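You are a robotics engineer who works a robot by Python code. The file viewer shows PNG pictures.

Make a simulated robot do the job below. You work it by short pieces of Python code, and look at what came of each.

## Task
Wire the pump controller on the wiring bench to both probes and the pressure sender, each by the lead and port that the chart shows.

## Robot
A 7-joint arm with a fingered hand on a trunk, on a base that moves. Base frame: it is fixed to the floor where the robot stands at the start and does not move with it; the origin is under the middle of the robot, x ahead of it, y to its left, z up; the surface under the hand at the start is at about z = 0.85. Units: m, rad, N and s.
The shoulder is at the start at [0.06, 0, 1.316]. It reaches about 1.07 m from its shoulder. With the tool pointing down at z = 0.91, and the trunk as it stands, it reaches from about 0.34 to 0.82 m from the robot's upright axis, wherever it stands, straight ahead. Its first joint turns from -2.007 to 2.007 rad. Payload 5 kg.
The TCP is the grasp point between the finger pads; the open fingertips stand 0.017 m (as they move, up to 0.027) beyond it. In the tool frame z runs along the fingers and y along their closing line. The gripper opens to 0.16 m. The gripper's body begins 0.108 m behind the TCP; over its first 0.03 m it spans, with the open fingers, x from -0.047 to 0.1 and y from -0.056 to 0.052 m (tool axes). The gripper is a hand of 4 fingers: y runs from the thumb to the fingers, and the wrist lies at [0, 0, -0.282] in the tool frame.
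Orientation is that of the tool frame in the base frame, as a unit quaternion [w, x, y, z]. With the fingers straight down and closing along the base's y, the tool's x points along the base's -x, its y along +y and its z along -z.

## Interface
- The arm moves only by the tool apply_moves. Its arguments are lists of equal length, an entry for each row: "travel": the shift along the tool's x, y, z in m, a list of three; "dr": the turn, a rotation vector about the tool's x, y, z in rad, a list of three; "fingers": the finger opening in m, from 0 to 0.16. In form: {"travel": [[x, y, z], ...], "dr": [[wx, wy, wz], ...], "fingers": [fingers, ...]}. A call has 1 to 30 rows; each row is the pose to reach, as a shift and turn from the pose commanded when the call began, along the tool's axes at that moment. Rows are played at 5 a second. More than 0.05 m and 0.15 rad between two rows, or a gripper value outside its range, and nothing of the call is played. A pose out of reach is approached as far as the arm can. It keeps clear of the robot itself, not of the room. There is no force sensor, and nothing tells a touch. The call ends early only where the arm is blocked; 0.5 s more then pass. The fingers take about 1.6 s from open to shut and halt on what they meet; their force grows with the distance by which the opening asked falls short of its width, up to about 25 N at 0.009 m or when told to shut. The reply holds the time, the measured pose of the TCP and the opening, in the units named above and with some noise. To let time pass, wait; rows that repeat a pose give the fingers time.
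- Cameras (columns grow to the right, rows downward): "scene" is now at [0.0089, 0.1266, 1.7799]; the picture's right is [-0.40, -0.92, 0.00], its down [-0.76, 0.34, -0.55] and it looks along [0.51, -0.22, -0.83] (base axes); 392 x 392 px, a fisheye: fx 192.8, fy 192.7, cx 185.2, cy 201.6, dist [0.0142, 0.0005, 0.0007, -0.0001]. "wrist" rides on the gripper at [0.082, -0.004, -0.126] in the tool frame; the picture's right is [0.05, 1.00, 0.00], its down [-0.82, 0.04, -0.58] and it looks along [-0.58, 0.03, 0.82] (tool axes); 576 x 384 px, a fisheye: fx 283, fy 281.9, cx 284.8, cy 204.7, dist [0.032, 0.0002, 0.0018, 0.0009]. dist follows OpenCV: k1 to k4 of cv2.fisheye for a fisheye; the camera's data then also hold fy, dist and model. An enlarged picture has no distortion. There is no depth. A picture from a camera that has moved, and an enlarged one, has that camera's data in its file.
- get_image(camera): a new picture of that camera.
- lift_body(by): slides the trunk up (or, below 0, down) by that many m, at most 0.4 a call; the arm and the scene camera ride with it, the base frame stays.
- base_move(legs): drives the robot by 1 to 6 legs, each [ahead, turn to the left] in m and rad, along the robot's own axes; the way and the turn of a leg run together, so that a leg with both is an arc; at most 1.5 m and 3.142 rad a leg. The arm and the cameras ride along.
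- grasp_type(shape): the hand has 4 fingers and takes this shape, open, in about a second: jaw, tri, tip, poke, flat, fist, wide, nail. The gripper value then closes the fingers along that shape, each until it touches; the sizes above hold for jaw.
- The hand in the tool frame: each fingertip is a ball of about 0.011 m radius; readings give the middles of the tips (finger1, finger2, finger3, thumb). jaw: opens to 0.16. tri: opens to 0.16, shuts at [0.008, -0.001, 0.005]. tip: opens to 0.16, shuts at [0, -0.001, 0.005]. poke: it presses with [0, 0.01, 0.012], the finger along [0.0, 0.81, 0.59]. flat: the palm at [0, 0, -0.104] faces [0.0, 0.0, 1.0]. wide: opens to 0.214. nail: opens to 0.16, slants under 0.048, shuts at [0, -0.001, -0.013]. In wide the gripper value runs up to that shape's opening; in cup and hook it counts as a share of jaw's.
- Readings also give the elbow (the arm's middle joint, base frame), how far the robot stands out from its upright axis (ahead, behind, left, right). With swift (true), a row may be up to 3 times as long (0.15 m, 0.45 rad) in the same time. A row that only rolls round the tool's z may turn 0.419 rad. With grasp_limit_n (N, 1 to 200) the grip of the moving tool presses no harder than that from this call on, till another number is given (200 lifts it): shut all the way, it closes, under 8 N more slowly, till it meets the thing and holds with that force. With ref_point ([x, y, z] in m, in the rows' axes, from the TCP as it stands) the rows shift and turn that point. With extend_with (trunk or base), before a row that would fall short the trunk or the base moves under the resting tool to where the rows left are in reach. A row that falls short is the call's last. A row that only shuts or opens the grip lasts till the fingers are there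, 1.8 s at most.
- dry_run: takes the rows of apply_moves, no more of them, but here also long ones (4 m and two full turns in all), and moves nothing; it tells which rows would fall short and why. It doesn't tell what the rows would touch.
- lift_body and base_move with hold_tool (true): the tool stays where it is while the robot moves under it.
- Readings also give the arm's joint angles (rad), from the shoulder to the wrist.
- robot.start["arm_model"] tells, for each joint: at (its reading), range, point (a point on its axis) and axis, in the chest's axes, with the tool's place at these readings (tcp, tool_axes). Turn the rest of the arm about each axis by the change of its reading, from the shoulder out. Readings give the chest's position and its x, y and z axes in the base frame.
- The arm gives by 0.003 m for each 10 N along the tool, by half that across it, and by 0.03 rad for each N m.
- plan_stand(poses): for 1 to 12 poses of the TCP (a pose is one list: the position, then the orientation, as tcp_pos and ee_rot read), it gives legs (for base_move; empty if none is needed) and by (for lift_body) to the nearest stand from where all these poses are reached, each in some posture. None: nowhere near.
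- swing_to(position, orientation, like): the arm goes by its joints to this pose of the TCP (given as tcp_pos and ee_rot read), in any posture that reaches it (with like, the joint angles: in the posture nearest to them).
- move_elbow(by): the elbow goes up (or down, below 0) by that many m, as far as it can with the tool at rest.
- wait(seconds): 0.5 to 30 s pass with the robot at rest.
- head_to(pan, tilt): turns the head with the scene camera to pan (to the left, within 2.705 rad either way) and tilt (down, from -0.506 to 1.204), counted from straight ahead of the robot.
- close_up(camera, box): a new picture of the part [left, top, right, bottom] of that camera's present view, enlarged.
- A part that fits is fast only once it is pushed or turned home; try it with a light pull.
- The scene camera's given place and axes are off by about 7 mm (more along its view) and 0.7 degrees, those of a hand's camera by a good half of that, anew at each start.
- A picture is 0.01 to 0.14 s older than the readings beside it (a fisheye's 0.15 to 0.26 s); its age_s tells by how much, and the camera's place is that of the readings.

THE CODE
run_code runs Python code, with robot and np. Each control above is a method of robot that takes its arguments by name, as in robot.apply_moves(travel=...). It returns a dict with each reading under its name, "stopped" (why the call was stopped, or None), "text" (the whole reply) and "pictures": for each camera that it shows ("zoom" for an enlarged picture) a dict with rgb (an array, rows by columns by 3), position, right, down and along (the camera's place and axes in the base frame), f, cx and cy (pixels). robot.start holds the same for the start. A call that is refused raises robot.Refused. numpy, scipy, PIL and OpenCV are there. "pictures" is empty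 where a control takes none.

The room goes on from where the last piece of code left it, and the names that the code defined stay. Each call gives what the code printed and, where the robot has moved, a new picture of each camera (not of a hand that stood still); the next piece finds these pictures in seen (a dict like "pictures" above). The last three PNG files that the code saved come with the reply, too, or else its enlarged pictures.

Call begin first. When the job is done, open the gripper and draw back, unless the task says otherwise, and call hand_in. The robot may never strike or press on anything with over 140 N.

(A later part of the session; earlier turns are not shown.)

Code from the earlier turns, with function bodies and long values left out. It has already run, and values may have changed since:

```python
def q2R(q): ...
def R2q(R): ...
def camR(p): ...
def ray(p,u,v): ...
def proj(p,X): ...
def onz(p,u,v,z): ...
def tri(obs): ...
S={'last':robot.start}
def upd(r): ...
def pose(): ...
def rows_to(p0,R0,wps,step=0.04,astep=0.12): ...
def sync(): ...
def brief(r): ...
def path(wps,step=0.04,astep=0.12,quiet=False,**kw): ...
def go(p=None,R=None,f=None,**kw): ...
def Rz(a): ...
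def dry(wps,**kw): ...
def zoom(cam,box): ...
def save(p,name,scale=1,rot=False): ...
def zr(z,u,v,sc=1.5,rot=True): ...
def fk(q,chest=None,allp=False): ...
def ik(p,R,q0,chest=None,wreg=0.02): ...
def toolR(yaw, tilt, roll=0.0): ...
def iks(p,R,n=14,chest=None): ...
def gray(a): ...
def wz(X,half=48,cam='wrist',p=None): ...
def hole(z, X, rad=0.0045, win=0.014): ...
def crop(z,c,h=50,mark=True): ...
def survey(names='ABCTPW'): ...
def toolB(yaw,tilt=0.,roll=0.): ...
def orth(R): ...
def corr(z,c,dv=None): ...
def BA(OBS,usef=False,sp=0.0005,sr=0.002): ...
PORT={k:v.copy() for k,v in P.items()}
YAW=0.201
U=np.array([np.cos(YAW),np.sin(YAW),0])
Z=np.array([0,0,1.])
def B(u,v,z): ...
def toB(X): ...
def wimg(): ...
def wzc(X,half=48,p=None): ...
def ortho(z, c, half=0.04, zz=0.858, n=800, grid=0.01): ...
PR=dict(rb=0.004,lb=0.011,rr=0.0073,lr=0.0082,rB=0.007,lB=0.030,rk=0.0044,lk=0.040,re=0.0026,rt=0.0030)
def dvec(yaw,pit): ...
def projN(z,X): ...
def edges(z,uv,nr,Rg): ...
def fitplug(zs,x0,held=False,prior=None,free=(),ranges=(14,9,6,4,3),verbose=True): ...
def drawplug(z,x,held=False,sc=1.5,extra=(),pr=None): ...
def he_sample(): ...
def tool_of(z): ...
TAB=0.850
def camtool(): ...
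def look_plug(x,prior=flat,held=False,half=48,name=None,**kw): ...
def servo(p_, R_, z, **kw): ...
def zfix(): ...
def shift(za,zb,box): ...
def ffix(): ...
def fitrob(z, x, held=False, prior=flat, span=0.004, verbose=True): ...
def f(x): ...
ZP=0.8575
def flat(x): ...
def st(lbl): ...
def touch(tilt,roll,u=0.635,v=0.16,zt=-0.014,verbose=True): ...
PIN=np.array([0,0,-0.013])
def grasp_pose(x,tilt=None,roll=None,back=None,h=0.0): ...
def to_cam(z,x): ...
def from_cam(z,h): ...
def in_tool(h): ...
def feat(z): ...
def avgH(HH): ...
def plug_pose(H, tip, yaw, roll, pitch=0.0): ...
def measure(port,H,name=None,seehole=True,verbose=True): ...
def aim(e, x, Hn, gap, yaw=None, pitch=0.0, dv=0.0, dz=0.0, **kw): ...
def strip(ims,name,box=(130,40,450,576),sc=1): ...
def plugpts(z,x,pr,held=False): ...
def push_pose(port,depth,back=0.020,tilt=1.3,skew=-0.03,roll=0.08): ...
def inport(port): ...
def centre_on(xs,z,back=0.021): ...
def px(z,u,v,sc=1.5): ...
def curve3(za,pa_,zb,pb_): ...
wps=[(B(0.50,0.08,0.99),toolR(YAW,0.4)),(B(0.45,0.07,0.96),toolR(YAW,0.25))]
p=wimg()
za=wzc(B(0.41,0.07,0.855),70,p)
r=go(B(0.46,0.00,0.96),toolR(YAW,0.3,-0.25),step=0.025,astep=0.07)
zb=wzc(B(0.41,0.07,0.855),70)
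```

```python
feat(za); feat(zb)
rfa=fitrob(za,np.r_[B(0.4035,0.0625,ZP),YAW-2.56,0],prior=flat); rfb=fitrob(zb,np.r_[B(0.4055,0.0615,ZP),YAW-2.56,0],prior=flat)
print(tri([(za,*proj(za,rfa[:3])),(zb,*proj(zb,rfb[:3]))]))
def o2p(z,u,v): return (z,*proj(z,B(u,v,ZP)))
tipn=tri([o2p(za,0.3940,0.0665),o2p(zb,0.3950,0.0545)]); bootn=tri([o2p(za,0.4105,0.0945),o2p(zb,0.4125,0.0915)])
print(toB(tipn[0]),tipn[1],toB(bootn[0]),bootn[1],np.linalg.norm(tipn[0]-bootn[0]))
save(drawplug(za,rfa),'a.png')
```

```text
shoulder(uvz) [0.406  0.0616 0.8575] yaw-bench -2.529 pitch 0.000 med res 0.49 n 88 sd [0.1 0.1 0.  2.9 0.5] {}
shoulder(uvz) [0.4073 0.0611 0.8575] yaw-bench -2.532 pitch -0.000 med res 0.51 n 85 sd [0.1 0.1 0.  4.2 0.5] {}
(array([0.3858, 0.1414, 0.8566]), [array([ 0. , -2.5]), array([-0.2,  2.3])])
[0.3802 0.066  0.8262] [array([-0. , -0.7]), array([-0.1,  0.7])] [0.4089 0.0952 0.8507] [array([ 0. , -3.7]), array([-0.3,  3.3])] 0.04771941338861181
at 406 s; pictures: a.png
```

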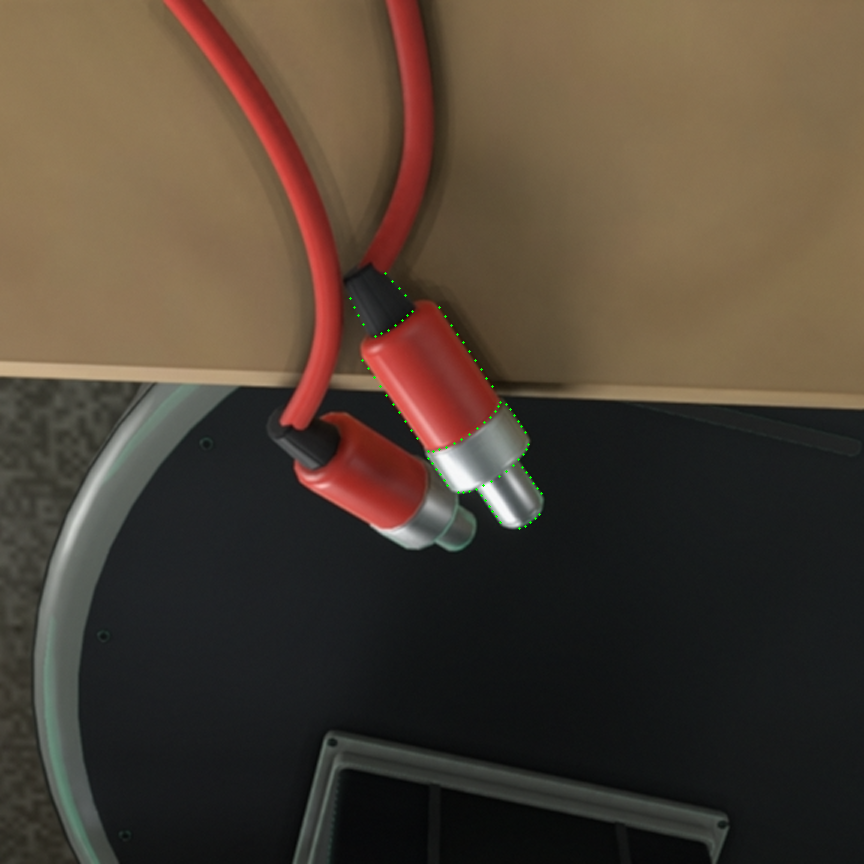

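```python
rf=(rfa+rfb)/2
def vgrasp(x,back,flip=True,h=0.,roll=0.02,tilt=0.):
    R_=toolR(x[3]+(np.pi if flip else 0),tilt,roll)
    c=x[:3]-dvec(x[3],0)*back; p_=c-R_@PIN
    th=p_+R_@np.array([0,-0.024,-0.014]); return p_+Z*(TAB+0.013+h-th[2]),R_
p_,R_=vgrasp(rf,0.009,h=0.04)
print(dry([(p_,R_),(p_-Z*0.04,R_)]))
r=go(p_+Z*0.03,R_,0.023,step=0.02,astep=0.07,quiet=True); r=go(p_,step=0.015); upd(robot.wait(seconds=1.0)); print(r['joint angles'])
z=feat(wzc(rf[:3])); rf=fitrob(z,rf,prior=flat)
p_,R_=vgrasp(rf,0.009,h=0.018); r=servo(p_,R_,z,step=0.008); upd(robot.wait(seconds=0.6))
z=feat(wzc(rf[:3],60)); rf=fitrob(z,rf,prior=flat); save(drawplug(z,rf),'a.png')
pt,Rt=tool_of(z); print([np.round(toB(pt+Rt@np.array(ft)),4) for ft in S['last']['fingertips']])
```

```text
every row is in reach
fingertips at the last pose, as now bent (base frame): [[0.504, 0.084, 0.867], [0.452, 0.092, 0.845], [0.464, 0.04, 0.868], [0.334, 0.204, 0.845]]
t 409.0 pos [0.3948 0.1471 0.8912] err(mm) [ 2.2 -0.6  1.7] rot err [-0.004  0.    -0.002] w 0.023 stopped None
[-0.426, 0.782, 0.005, 2.302, -0.475, 0.065, 1.634]
shoulder(uvz) [0.4049 0.0637 0.8575] yaw-bench -2.534 pitch -0.000 med res 0.34 n 85 sd [0.  0.  0.  1.6 0.5] {}
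t 411.2 pos [0.3933 0.148  0.8666] err(mm) [ 1.9 -0.4  1.1] rot err [-0.003 -0.002 -0.001] w 0.023 stopped None
shoulder(uvz) [0.4064 0.0628 0.8575] yaw-bench -2.534 pitch -0.000 med res 0.50 n 85 sd [0.  0.  0.  1.6 0.5] {}
[array([ 0.5106, -0.0183,  0.8833]), array([0.4252, 0.0501, 0.8783]), array([ 0.4597, -0.0515,  0.8834]), array([0.4006, 0.0881, 0.8788])]
at 412 s; pictures: scene, wrist, a.png
```

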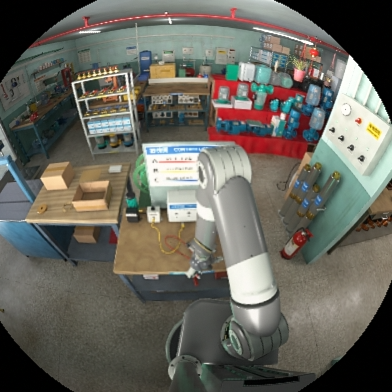

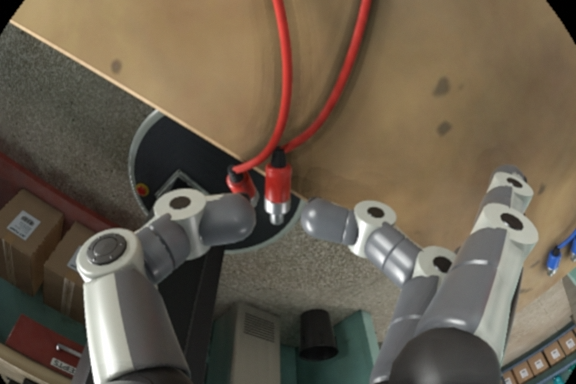

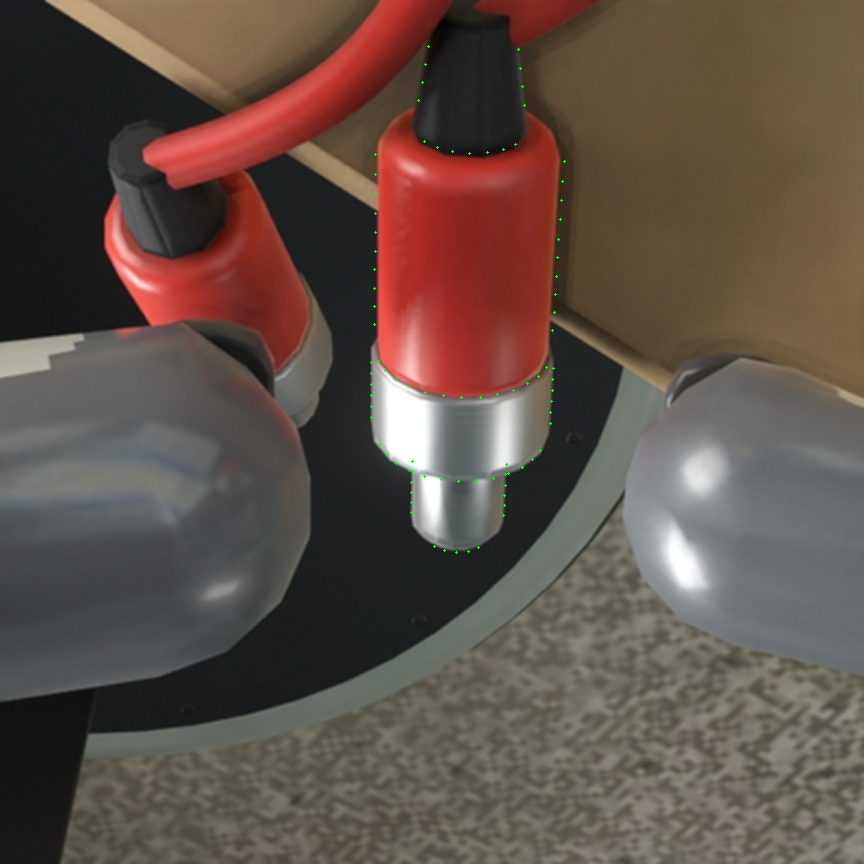

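```python
p_,R_=vgrasp(rf,0.009,h=-0.0005); r=servo(p_,R_,z,step=0.004); upd(robot.wait(seconds=0.5))
z0=zfix()
r=go(f=0.0,grasp_limit_n=5); r=upd(robot.wait(seconds=0.8)); print(r['width'],r['fingertips']); z1=zfix()
r=go(S['cmd'][0]+Z*0.02,step=0.006); r=upd(robot.wait(seconds=0.6)); print(r['width'],r['fingertips']); z2=zfix()
strip([z0,z1,z2],'a.png',box=(0,0,576,576))
```

```text
t 413.2 pos [0.3922 0.1483 0.8491] err(mm) [ 0.8 -0.8  0. ] rot err [-0.003 -0.002 -0.   ] w 0.023 stopped None
t 415.0 pos [0.3923 0.1483 0.8492] err(mm) [ 0.9 -0.8  0.1] rot err [-0.003 -0.002 -0.   ] w 0.011 stopped None
0.009 [[0.0297, 0.1078, -0.0023], [-0.0002, 0.0147, -0.0123], [-0.0308, 0.1079, -0.0026], [-0.0001, -0.018, -0.0143]]
t 418.4 pos [0.3925 0.1472 0.869 ] err(mm) [ 1.1 -1.9 -0.1] rot err [-0.003 -0.002  0.002] w 0.009 stopped None
0.009 [[0.0299, 0.1014, 0.0014], [-0.0002, 0.0147, -0.0123], [-0.0307, 0.1002, 0.0016], [-0.0001, -0.018, -0.0143]]
at 420 s; pictures: scene, wrist, a.png
```

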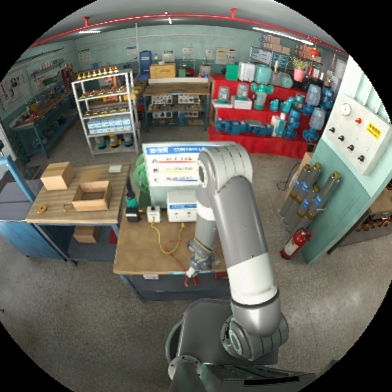

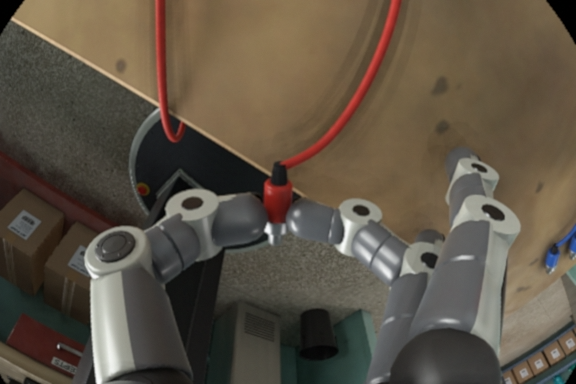

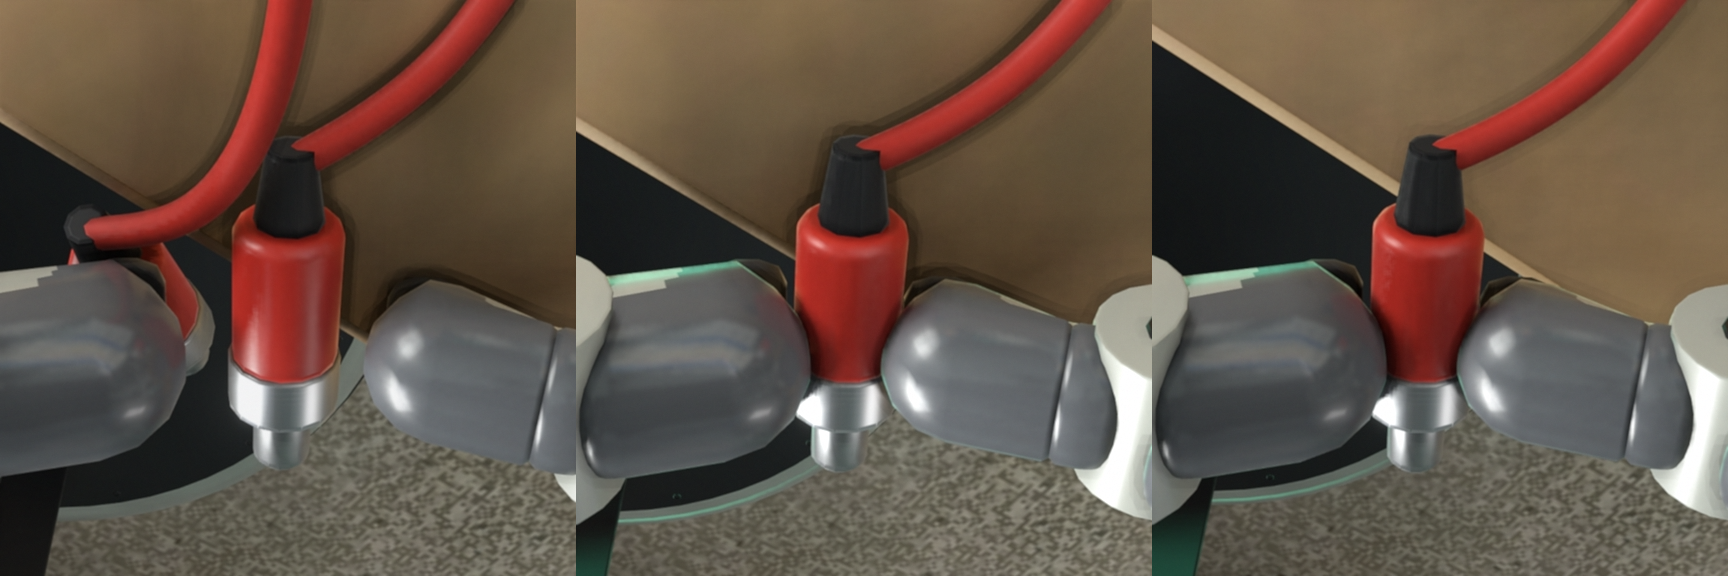

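```python
save(zoom('scene',[145,215,235,305]),'a.png',2)
save(zoom('wrist',[110,50,290,230]),'b.png',1.3)
```

```text
at 420 s; pictures: a.png, b.png
```

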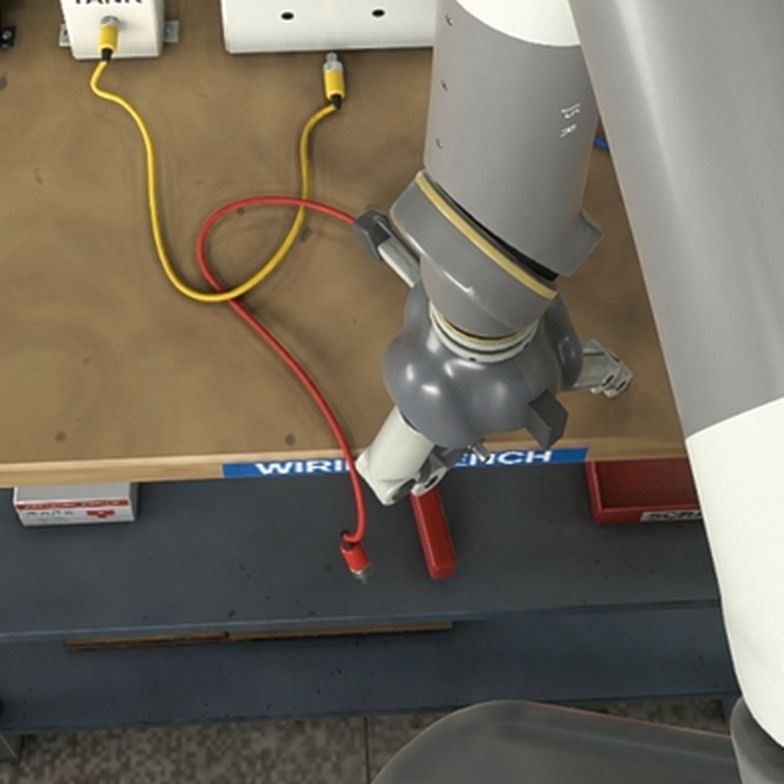

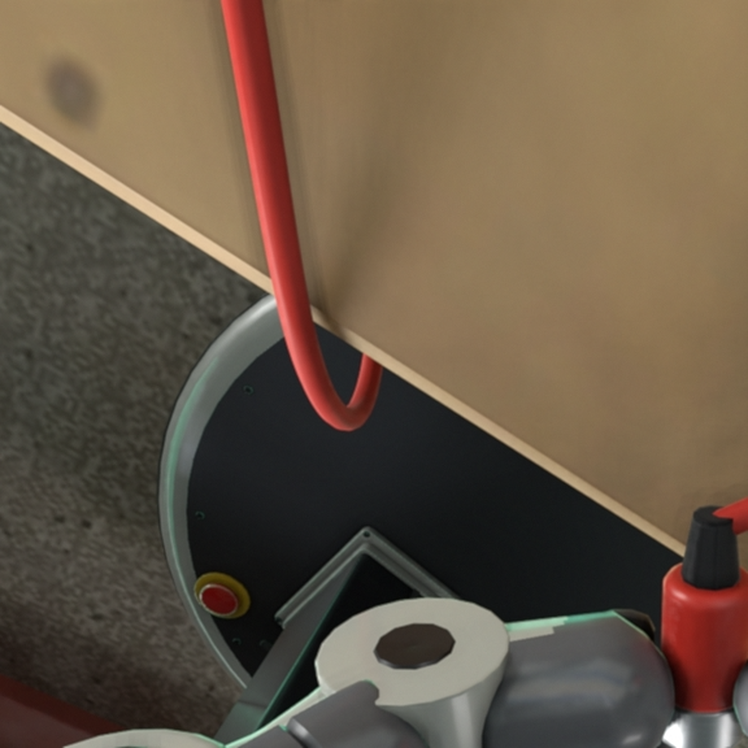

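```python
pc,Rc=S['cmd']; c0=toB(pc+Rc@PIN); print(c0)
piv=np.array([0.60,0.16]); wps=[]
for t in np.linspace(0.1,1,10):
    a=0.66*t; d=c0[:2]-piv; d=np.array([[np.cos(a),-np.sin(a)],[np.sin(a),np.cos(a)]])@d*(1+0.10*t)
    R_=toolR(rf[3]+np.pi+0.78*t,0.0,0.02+0.11*t); c=B(*(piv+d),c0[2]+0.005*min(1,3*t)); wps.append((c-R_@PIN,R_))
print(toB(c)); print(dry([wps[4],wps[-1]]))
r=path(wps,step=0.008,astep=0.04,grasp_limit_n=3); upd(robot.wait(seconds=0.6)); print(r['joint angles'],r['fingertips'])
pt,Rt=camtool(); print([np.round(toB(pt+Rt@np.array(ft)),4) for ft in S['last']['fingertips']])
save(zoom('scene',[145,205,255,315]),'a.png',2)
```

```text
[0.4132 0.0681 0.8821]
[ 0.4996 -0.0458  0.8871]
every row is in reach
fingertips at the last pose, as now bent (base frame): [[0.601, 0.086, 0.887], [0.514, 0.055, 0.889], [0.602, 0.026, 0.887], [0.482, 0.054, 0.887]]
t 424.2 pos [0.5027 0.0541 0.8751] err(mm) [ 2.3 -0.8  0.9] rot err [-0.003 -0.002  0.003] w 0.0084 stopped None
[-0.152, 0.857, -0.021, 2.154, -0.948, 0.003, 1.066] [[0.0302, 0.1099, -0.0044], [-0.0002, 0.0147, -0.0123], [-0.0295, 0.11, -0.0033], [-0.0001, -0.018, -0.0143]]
[array([ 0.6138, -0.036 ,  0.8939]), array([ 0.5145, -0.0487,  0.8893]), array([ 0.6033, -0.0948,  0.893 ]), array([ 0.4823, -0.0427,  0.887 ])]
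at 427 s; pictures: scene, wrist, a.png
```

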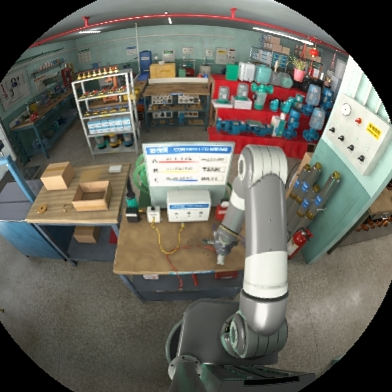

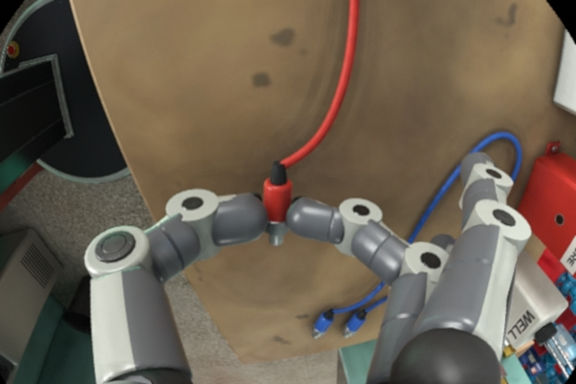

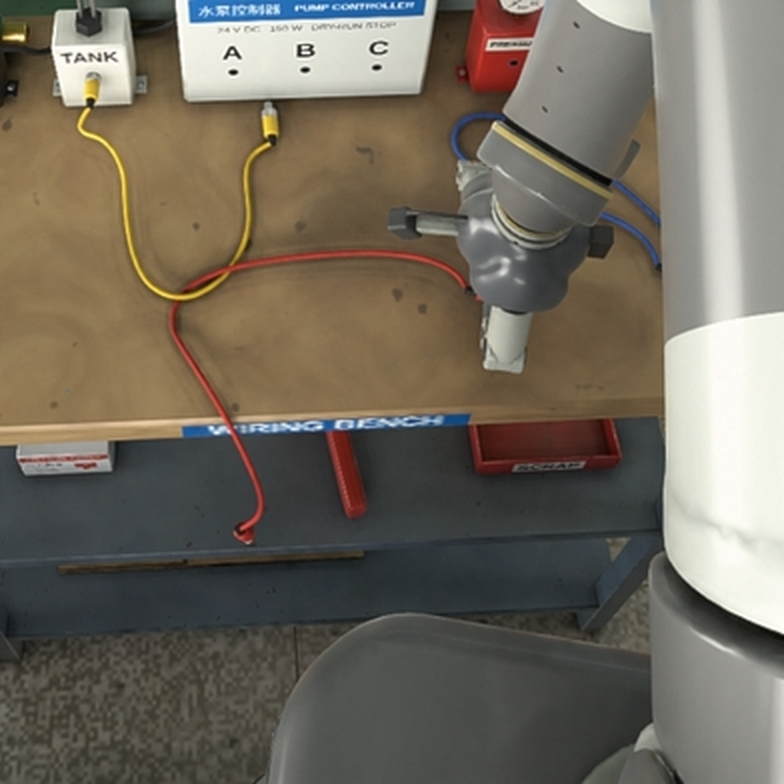

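```python
r=go(S['cmd'][0]-Z*0.015,step=0.005,grasp_limit_n=2,quiet=True); r=upd(robot.wait(seconds=0.5)); print(r['fingertips'])
pt,Rt=camtool(); th=pt+Rt@np.array(r['fingertips'][3])
r=go(S['cmd'][0]-Z*(th[2]-0.8635),step=0.003); r=upd(robot.wait(seconds=0.5))
pt,Rt=camtool(); print([np.round(toB(pt+Rt@np.array(ft)),4) for ft in S['last']['fingertips']])
z0=zfix()
r=go(f=0.02,quiet=True); z1=zfix(); r=upd(robot.wait(seconds=2.0)); z2=zfix(); r=upd(robot.wait(seconds=3.0)); z3=zfix()
strip([z0,z1,z2,z3],'a.png',box=(100,0,480,576))
```

```text
[[0.0306, 0.1139, -0.0066], [-0.0002, 0.0147, -0.0123], [-0.0302, 0.1141, -0.0067], [0.0005, -0.0193, -0.013]]
t 429.1 pos [0.5024 0.055  0.8533] err(mm) [2.  0.1 0.9] rot err [-0.001 -0.     0.001] w 0.0083 stopped None
[array([ 0.6193, -0.0382,  0.8755]), array([ 0.5154, -0.0494,  0.8679]), array([ 0.609 , -0.0966,  0.8759]), array([ 0.4823, -0.0427,  0.8642])]
at 436 s; pictures: scene, wrist, a.png
```

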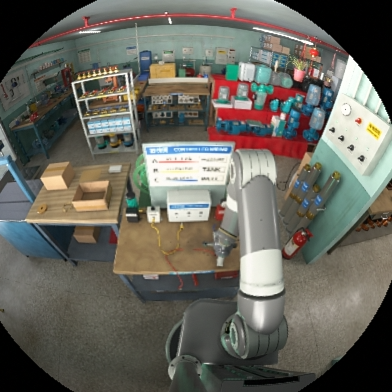

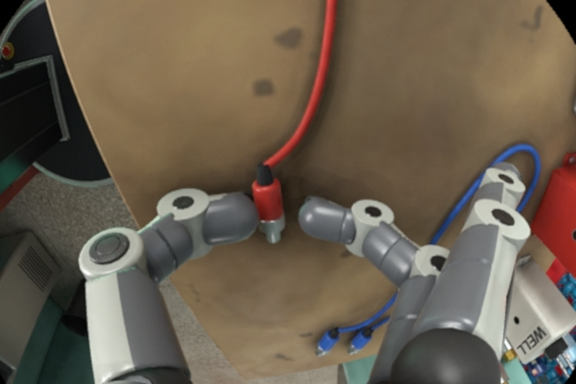

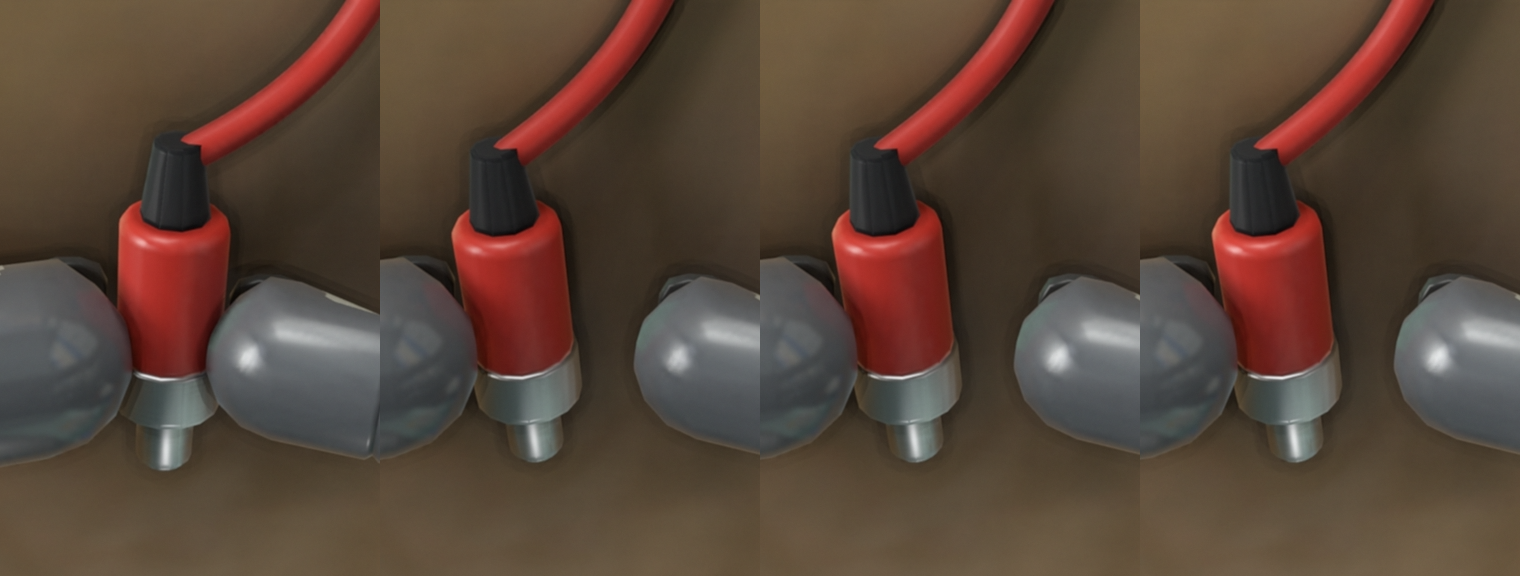

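```python
BOX=[172,110,372,310]
ims=[]
for f in (0.032,0.046):
    r=go(f=f,quiet=True); r=upd(robot.wait(seconds=1.0)); ims.append(zfix())
strip(ims,'a.png',box=(0,0,576,576))
```

```text
at 440 s; pictures: scene, wrist, a.png
```

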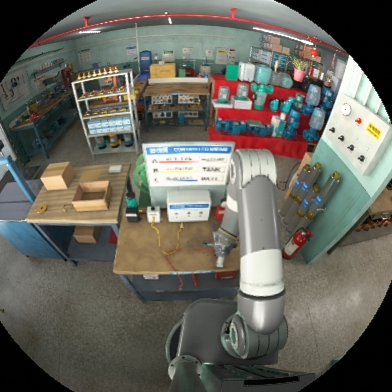

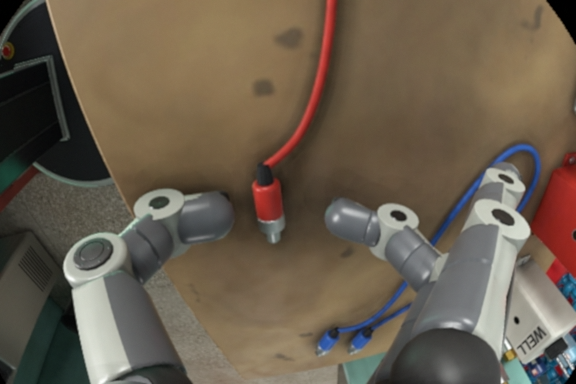

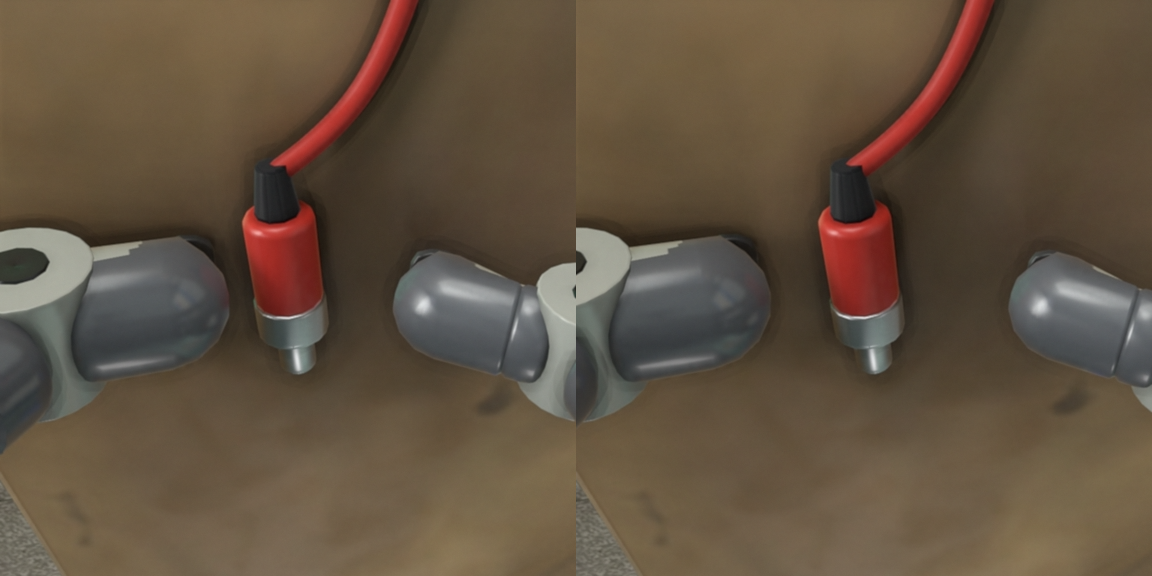

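```python
z=feat(wzc(B(0.497,-0.052,ZP))); rf=fitrob(z,np.r_[B(0.495,-0.055,ZP),YAW-1.6,0],prior=flat); save(drawplug(z,rf),'a.png',0.6)
r=go(S['cmd'][0]+Z*0.10,step=0.025,quiet=True,grasp_limit_n=200)
TILT=0.85; ROLL=0.03; BACK=0.024
pg,Rg=grasp_pose(rf,h=0.06)
q=np.array([0.19,1.34,0.49,1.55,2.17,-1.63,1.81])
for t in np.linspace(0,1,6):
    R_=toolR(rf[3]+(YAW-rf[3])*t,TILT,0.55*t); q,err=ik(pg+(B(0.69,-0.099,0.92)-pg)*t,R_,q); print(np.round(q,2),round(err,4))
pc,Rc=S['cmd']
wps=[(pc,toolR(YAW+0.4,0.35)),(pc,toolR(YAW-0.6,0.6)),(pg+Z*0.03,Rg)]
print(dry(wps))
```

```text
shoulder(uvz) [ 0.4973 -0.0576  0.8575] yaw-bench -1.596 pitch 0.000 med res 0.71 n 56 sd [0.  0.  0.  1.7 0.5] {}
[-0.23  1.11  0.4   1.88  2.26 -1.48  1.89] 0.0001
[-0.25  1.08  0.35  1.92  2.05 -1.38  1.64] 0.0
[-0.32  1.05  0.22  1.96  1.82 -1.22  1.42] 0.0
[-0.51  1.03 -0.05  2.    1.53 -0.96  1.28] 0.0
[-0.39  1.04 -0.04  2.03  1.15 -1.01  1.24] 0.0
[-0.15  1.07  0.08  2.02  0.78 -1.12  1.08] 0.0
every row is in reach
fingertips at the last pose, as now bent (base frame): [[0.379, 0.025, 0.981], [0.462, 0.059, 0.954], [0.372, 0.063, 0.935], [0.531, 0.073, 0.954]]
at 441 s; pictures: scene, wrist, a.png
```

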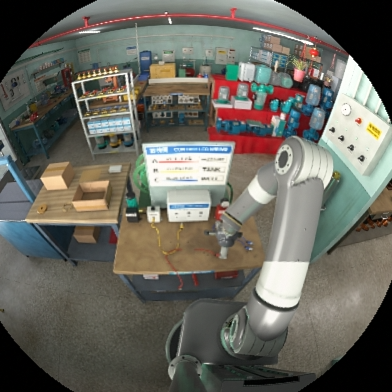

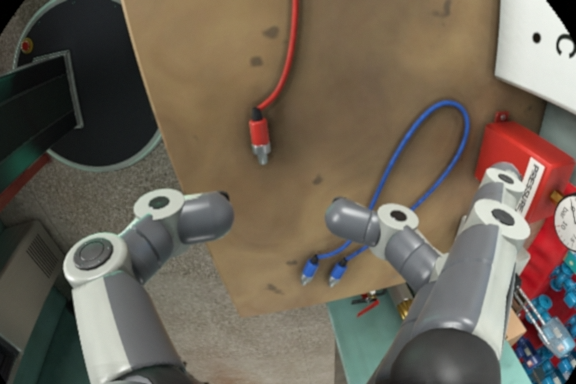

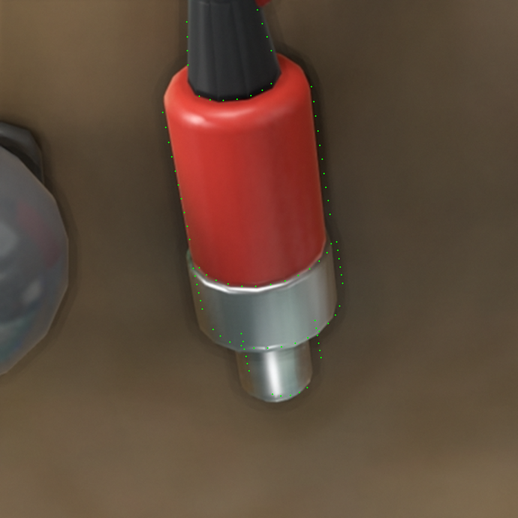

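```python
ROLL=0.06
pg,Rg=grasp_pose(rf,h=0.05)
wps=[(pc,toolR(YAW+0.4,0.35),0.023),(pc,toolR(YAW-0.6,0.6)),(pg+Z*0.03,Rg),(pg,Rg)]
r=path(wps,step=0.025,astep=0.12); print(r['joint angles'],r['elbow']); upd(robot.wait(seconds=0.5))
z=feat(wzc(rf[:3])); rf=fitrob(z,rf,prior=flat)
p_,R_=grasp_pose(rf,h=0.014); r=servo(p_,R_,z,step=0.012); upd(robot.wait(seconds=0.5))
z=feat(wzc(rf[:3]-dvec(rf[3],0)*0.01)); rf=fitrob(z,rf,prior=flat); save(drawplug(z,rf),'a.png')
pt,Rt=tool_of(z); print([np.round(toB(pt+Rt@np.array(ft)),4) for ft in S['last']['fingertips']])
```

```text
t 447.2 pos [0.4972 0.0577 0.9055] err(mm) [1.4 0.9 0.3] rot err [-0.007 -0.006  0.004] w 0.0233 stopped None
[-0.737, 1.093, -0.18, 1.827, 2.625, -1.016, 1.401] [0.3318, 0.2355, 1.4597]
shoulder(uvz) [ 0.4945 -0.0573  0.8575] yaw-bench -1.634 pitch 0.000 med res 0.27 n 85 sd [0.  0.  0.  1.7 0.5] {}
t 448.8 pos [0.4941 0.0562 0.8686] err(mm) [ 0.9  0.2 -0.7] rot err [-0.003 -0.001 -0.001] w 0.0233 stopped None
shoulder(uvz) [ 0.4953 -0.0572  0.8575] yaw-bench -1.632 pitch 0.000 med res 0.53 n 80 sd [0.  0.  0.  1.7 0.5] {}
[array([ 0.3751, -0.0456,  0.9085]), array([ 0.4748, -0.0331,  0.8789]), array([ 0.372 , -0.0043,  0.8645]), array([ 0.5205, -0.034 ,  0.8776])]
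at 449 s; pictures: scene, wrist, a.png
```

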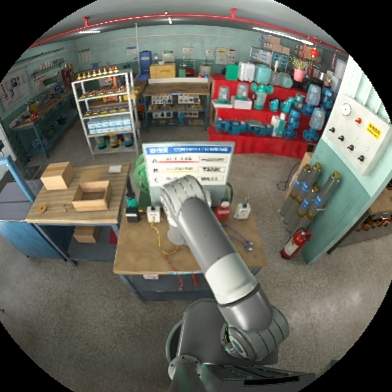

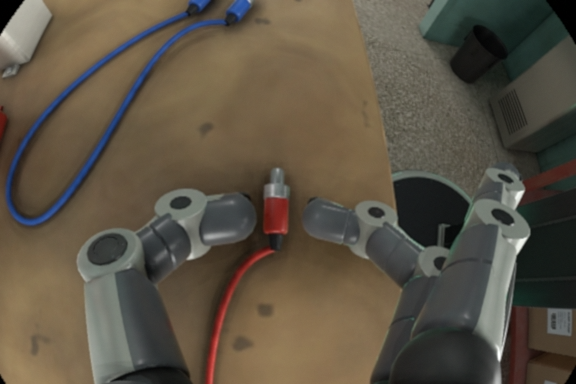

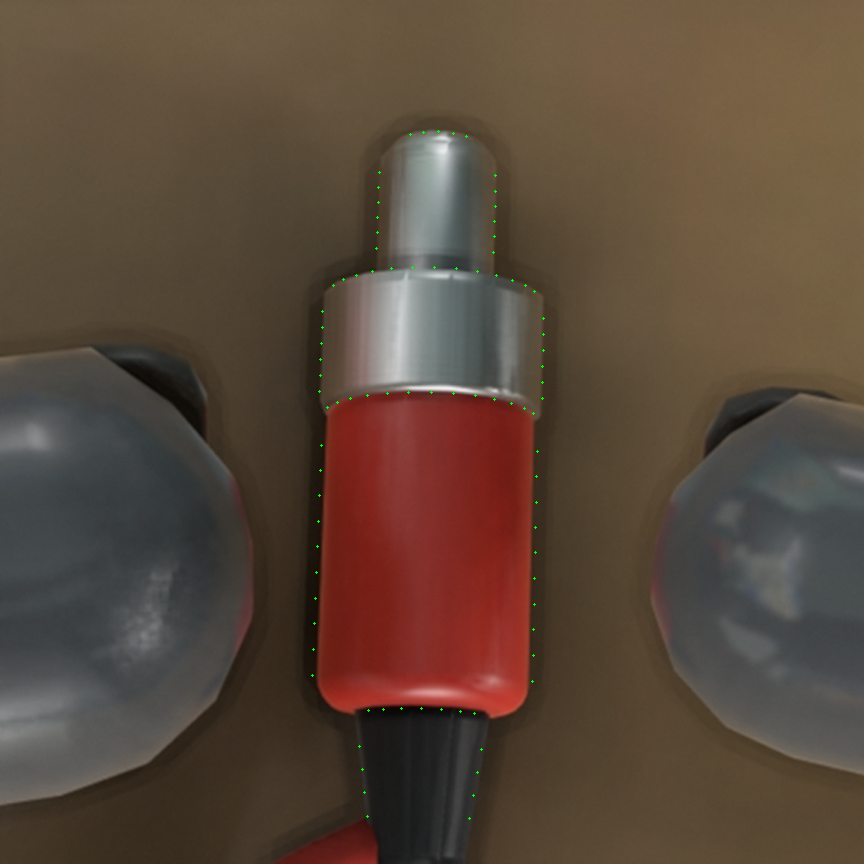

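```python
PR.update(rb=0.004,lb=0.01092,rr=0.00742,lr=0.0084,rB=0.007,lB=0.0284,rk=0.00427,re=0.00272)
BOX=[222,130,342,250]
def take(x,z,lift=0.016,lim=5,dv=0.0):
    p_,R_=grasp_pose(x,h=0.0); r=servo(p_+dv*np.cross(Z,dvec(x[3],0)),R_,z,step=0.004); upd(robot.wait(seconds=0.5))
    z0=feat(zfix())
    r=go(f=0.0,grasp_limit_n=lim,quiet=True); r=upd(robot.wait(seconds=0.8)); brief(r); print(r['fingertips'])
    z1=feat(zfix())
    x1=fitrob(z1,x,held=True,prior=flat); H1=to_cam(z1,x1); print('on bench',in_tool(H1))
    xf=fitplug([z1],x1,held=True,ranges=(4,3,3),verbose=False); print('free fit',in_tool(to_cam(z1,xf)))
    r=go(S['cmd'][0]+Z*lift,step=0.006,quiet=True); r=upd(robot.wait(seconds=0.6)); print(r['width'],r['fingertips'])
    z2=feat(zfix()); x2=fitplug([z2],from_cam(z2,H1),held=True,ranges=(6,4,3,3),verbose=False); H2=to_cam(z2,x2); print('lifted  ',in_tool(H2))
    strip([z0,z1,drawplug(z2,x2,True,sc=1)],'a.png',box=(60,0,516,576))
    return H2
H=take(rf,z,lift=0.025)
```

```text
t 450.4 pos [0.4954 0.0567 0.8543] err(mm) [ 2.  -0.3 -0.5] rot err [-0.003 -0.001  0.004] w 0.0234 stopped None
t 453.6 pos [0.4947 0.0566 0.8564] err(mm) [ 1.3 -0.4  1.6] rot err [-0.003  0.002  0.004] w 0.0073 stopped None
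[[0.0305, 0.1045, 0.0002], [0.0, 0.0133, -0.0125], [-0.03, 0.1034, 0.0007], [-0.0005, -0.019, -0.0136]]
shoulder(uvz) [ 0.4955 -0.0568  0.8575] yaw-bench -1.613 pitch 0.000 med res 0.50 n 65 sd [0.  0.  0.  2.2 0.5] {}
on bench (array([ 0.0109, -0.0017,  0.0096]), array([ 0.6606, -0.0144,  0.7506]))
free fit (array([ 0.0116, -0.0017,  0.0082]), array([ 0.6457, -0.0184,  0.7634]))
0.0073 [[0.0305, 0.1045, 0.0002], [0.0, 0.0133, -0.0125], [-0.0298, 0.1012, 0.0018], [-0.0005, -0.019, -0.0136]]
lifted   (array([ 0.0114, -0.0018,  0.0086]), array([ 0.654 , -0.0213,  0.7562]))
at 455 s; pictures: scene, wrist, a.png
```

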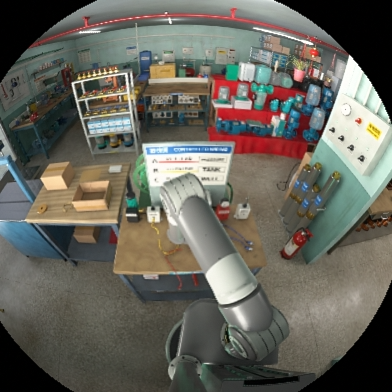

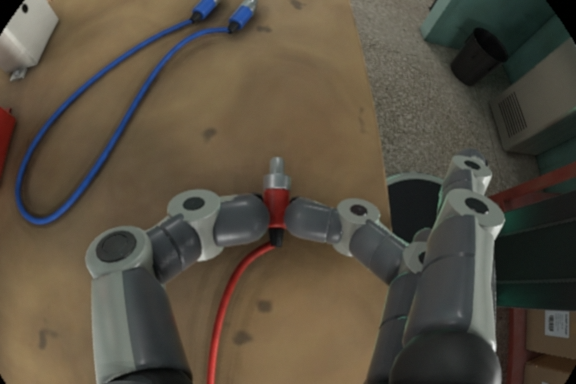

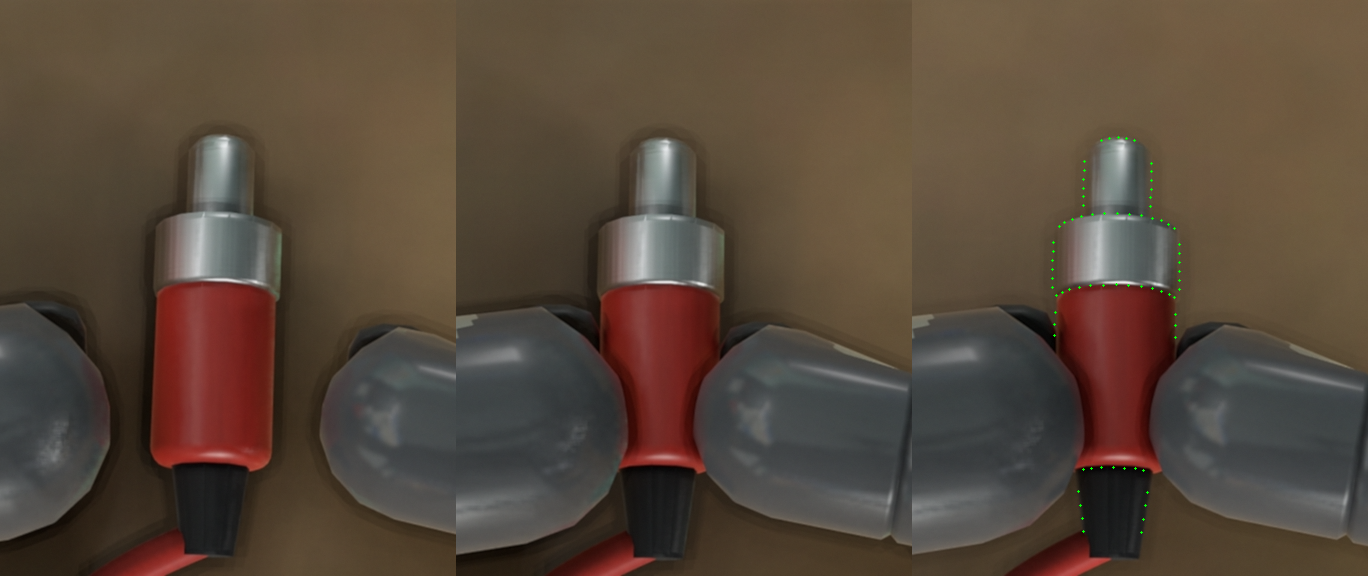

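```python
def carry(H,tip1,yaw1,roll1,n=10,t0=0.,t1=1.,start=None):
    if start is None:
        pc,Rc=S['cmd']; s,d=in_tool(H); tip0=pc+Rc@(s+d*0.011); D=Rc@d; yaw0=np.arctan2(D[1],D[0]); roll0=np.arcsin(Rc[2,1])
        yaw0=yaw1+(yaw0-yaw1+np.pi)%(2*np.pi)-np.pi
    else: tip0,yaw0,roll0=start
    return [plug_pose(H,tip0+(tip1-tip0)*t,yaw0+(yaw1-yaw0)*t,roll0+(roll1-roll0)*t) for t in np.linspace(t0,t1,n+1)[1:]]
r=go(S['cmd'][0]+Z*0.03,step=0.01,quiet=True)
wps=carry(H,B(0.62,-0.08,0.915),YAW-0.7,0.25,n=12); print(dry([wps[5],wps[-1]]))
r=path(wps,step=0.012,astep=0.08); upd(robot.wait(seconds=0.5)); print(r['joint angles'])
save(zoom('scene',[135,195,255,315]),'a.png',2)
```

```text
every row is in reach
fingertips at the last pose, as now bent (base frame): [[0.571, -0.038, 0.962], [0.588, 0.05, 0.925], [0.534, -0.026, 0.916], [0.602, 0.077, 0.918]]
t 459.3 pos [0.6015 0.0559 0.9123] err(mm) [ 1.   0.5 -0.1] rot err [-0.003  0.001  0.004] w 0.007 stopped None
[-0.747, 1.07, -0.269, 2.011, 1.574, -0.752, 1.401]
at 461 s; pictures: scene, wrist, a.png
```

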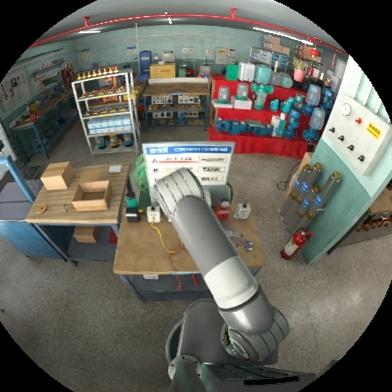

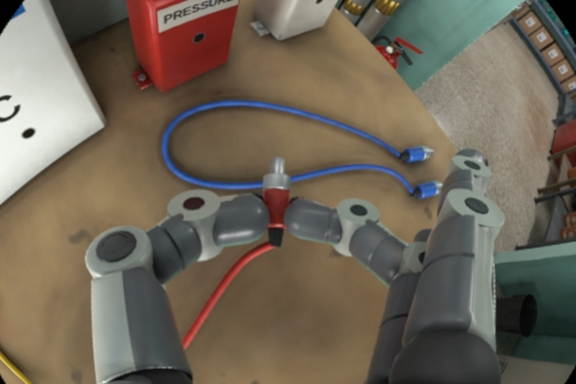

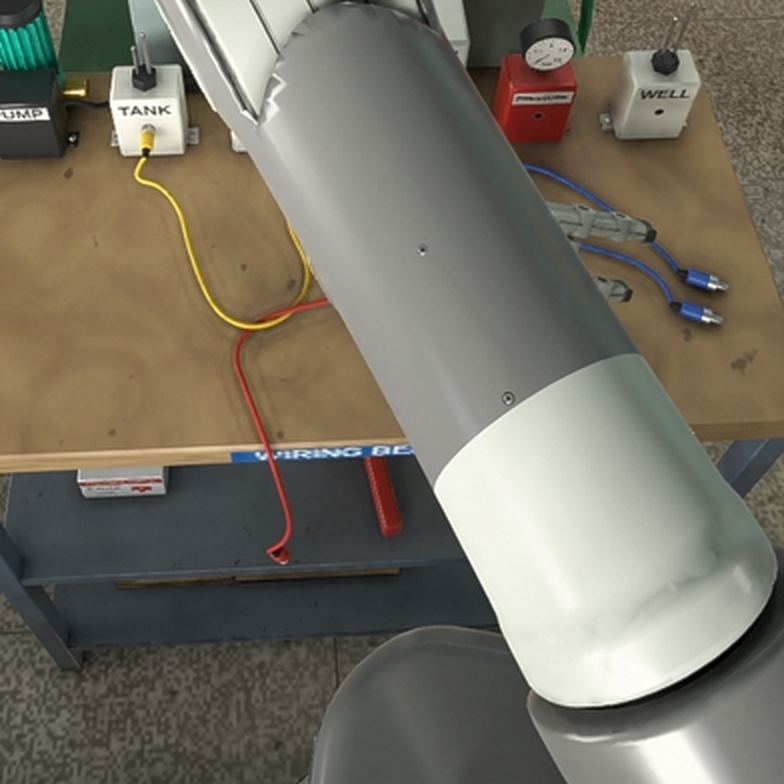

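```python
wps=carry(H,PORT['P']-U*0.018+Z*0.002,YAW,0.55,n=12); print(dry([wps[5],wps[-1]]))
r=path(wps,step=0.012,astep=0.08); r=upd(robot.wait(seconds=0.6)); print(r['joint angles'])
e,x,H,z=measure('P',H,'a.png')
pt,Rt=tool_of(z); print([np.round(toB(pt+Rt@np.array(ft)),4) for ft in r['fingertips']])
save(zoom('scene',[135,195,255,315]),'b.png',2)
```

```text
every row is in reach
fingertips at the last pose, as now bent (base frame): [[0.73, -0.035, 0.976], [0.689, 0.03, 0.914], [0.697, -0.062, 0.933], [0.683, 0.055, 0.9]]
t 464.8 pos [0.6981 0.0372 0.9007] err(mm) [ 1.9 -0.6  0.7] rot err [ 0.001 -0.004  0.002] w 0.0061 stopped None
[-0.555, 1.176, -0.335, 1.983, 0.707, -0.963, 1.485]
tip-hole mm (u,v,z) [-17.28  -3.47  -3.89] yaw -0.056 pitch -0.077 cam shift [ 0.6  0.8 -0.1] in tool [ 7.  -2.2 13.1] [ 0.578 -0.014  0.816] cmd [ 0.6898 -0.1019  0.9   ]
[array([ 0.7051, -0.1843,  0.98  ]), array([ 0.6815, -0.1074,  0.9136]), array([ 0.6661, -0.205 ,  0.9411]), array([ 0.6807, -0.0826,  0.8981])]
at 468 s; pictures: scene, wrist, a.png, b.png
```

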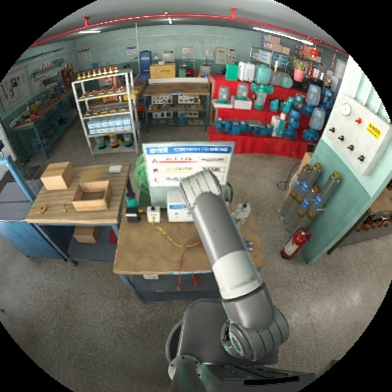

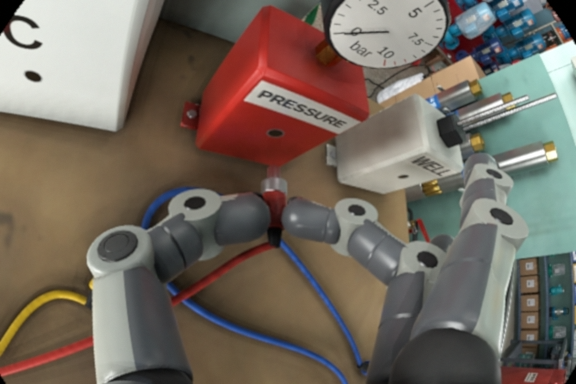

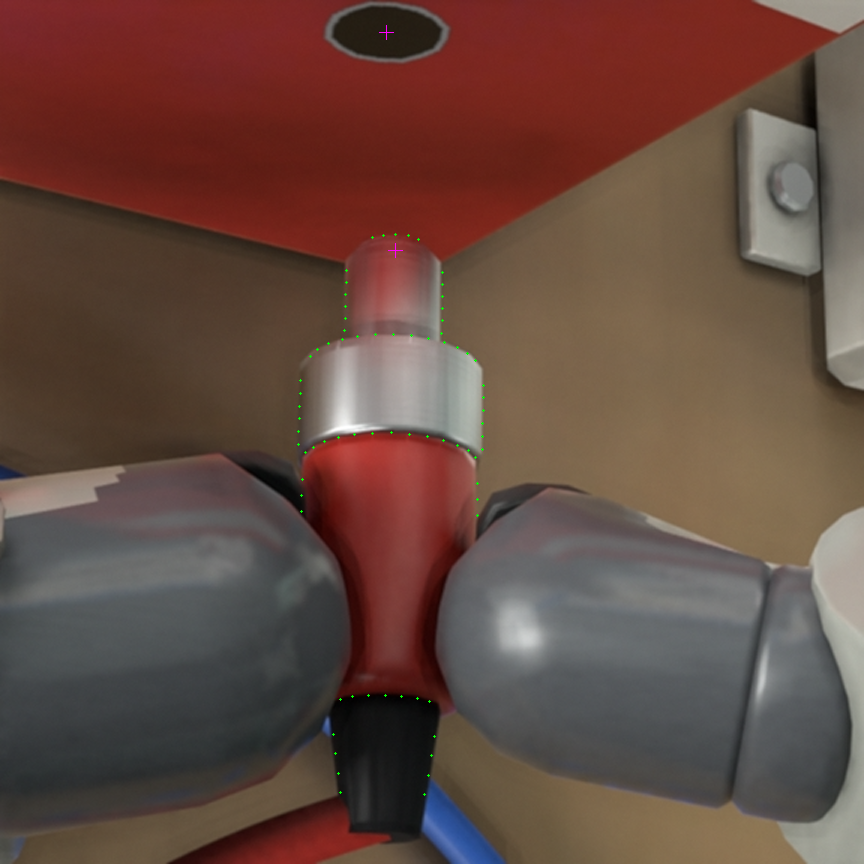

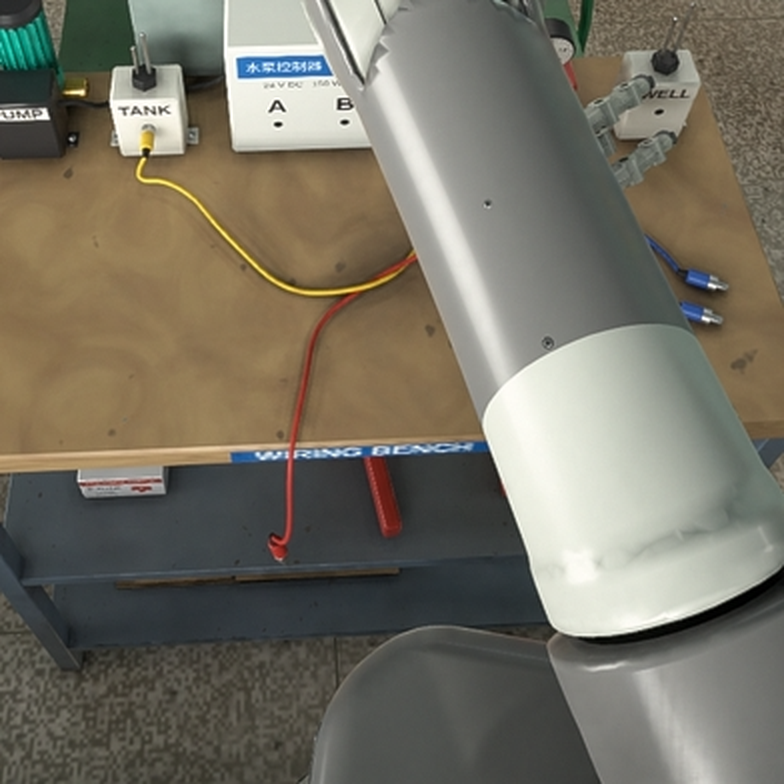

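```python
r=aim(e,x,H,0.010,yaw=0.0); e,x,H,z=measure('P',H)
r=aim(e,x,H,0.007,yaw=0.0); e,x,H,z=measure('P',H)
for i in range(4):
    r=aim(e,x,H,0.005); e,x,H,z=measure('P',H,'a.png')
    if np.hypot(e[1],e[2])<0.0005: break
```

```text
tip-hole mm (u,v,z) [-10.61  -1.83  -4.22] yaw -0.010 pitch -0.056 cam shift [ 1.6 -0.1  1.2] in tool [ 4.2 -2.5 15. ] [ 0.534 -0.034  0.845] cmd [ 0.6968 -0.0999  0.9019]
tip-hole mm (u,v,z) [-7.28 -1.87 -2.63] yaw -0.058 pitch -0.090 cam shift [-0.1 -0.7  0.4] in tool [ 1.8 -2.3 15.6] [ 0.44  -0.029  0.898] cmd [ 0.7001 -0.0983  0.9046]
tip-hole mm (u,v,z) [-4.67 -0.45  0.18] yaw -0.040 pitch -0.059 cam shift [-0.5 -0.6  0.1] in tool [ 1.2 -2.3 17.1] [ 0.473 -0.028  0.88 ] cmd [ 0.7023 -0.0965  0.9073]
at 475 s; pictures: scene, wrist, a.png
```

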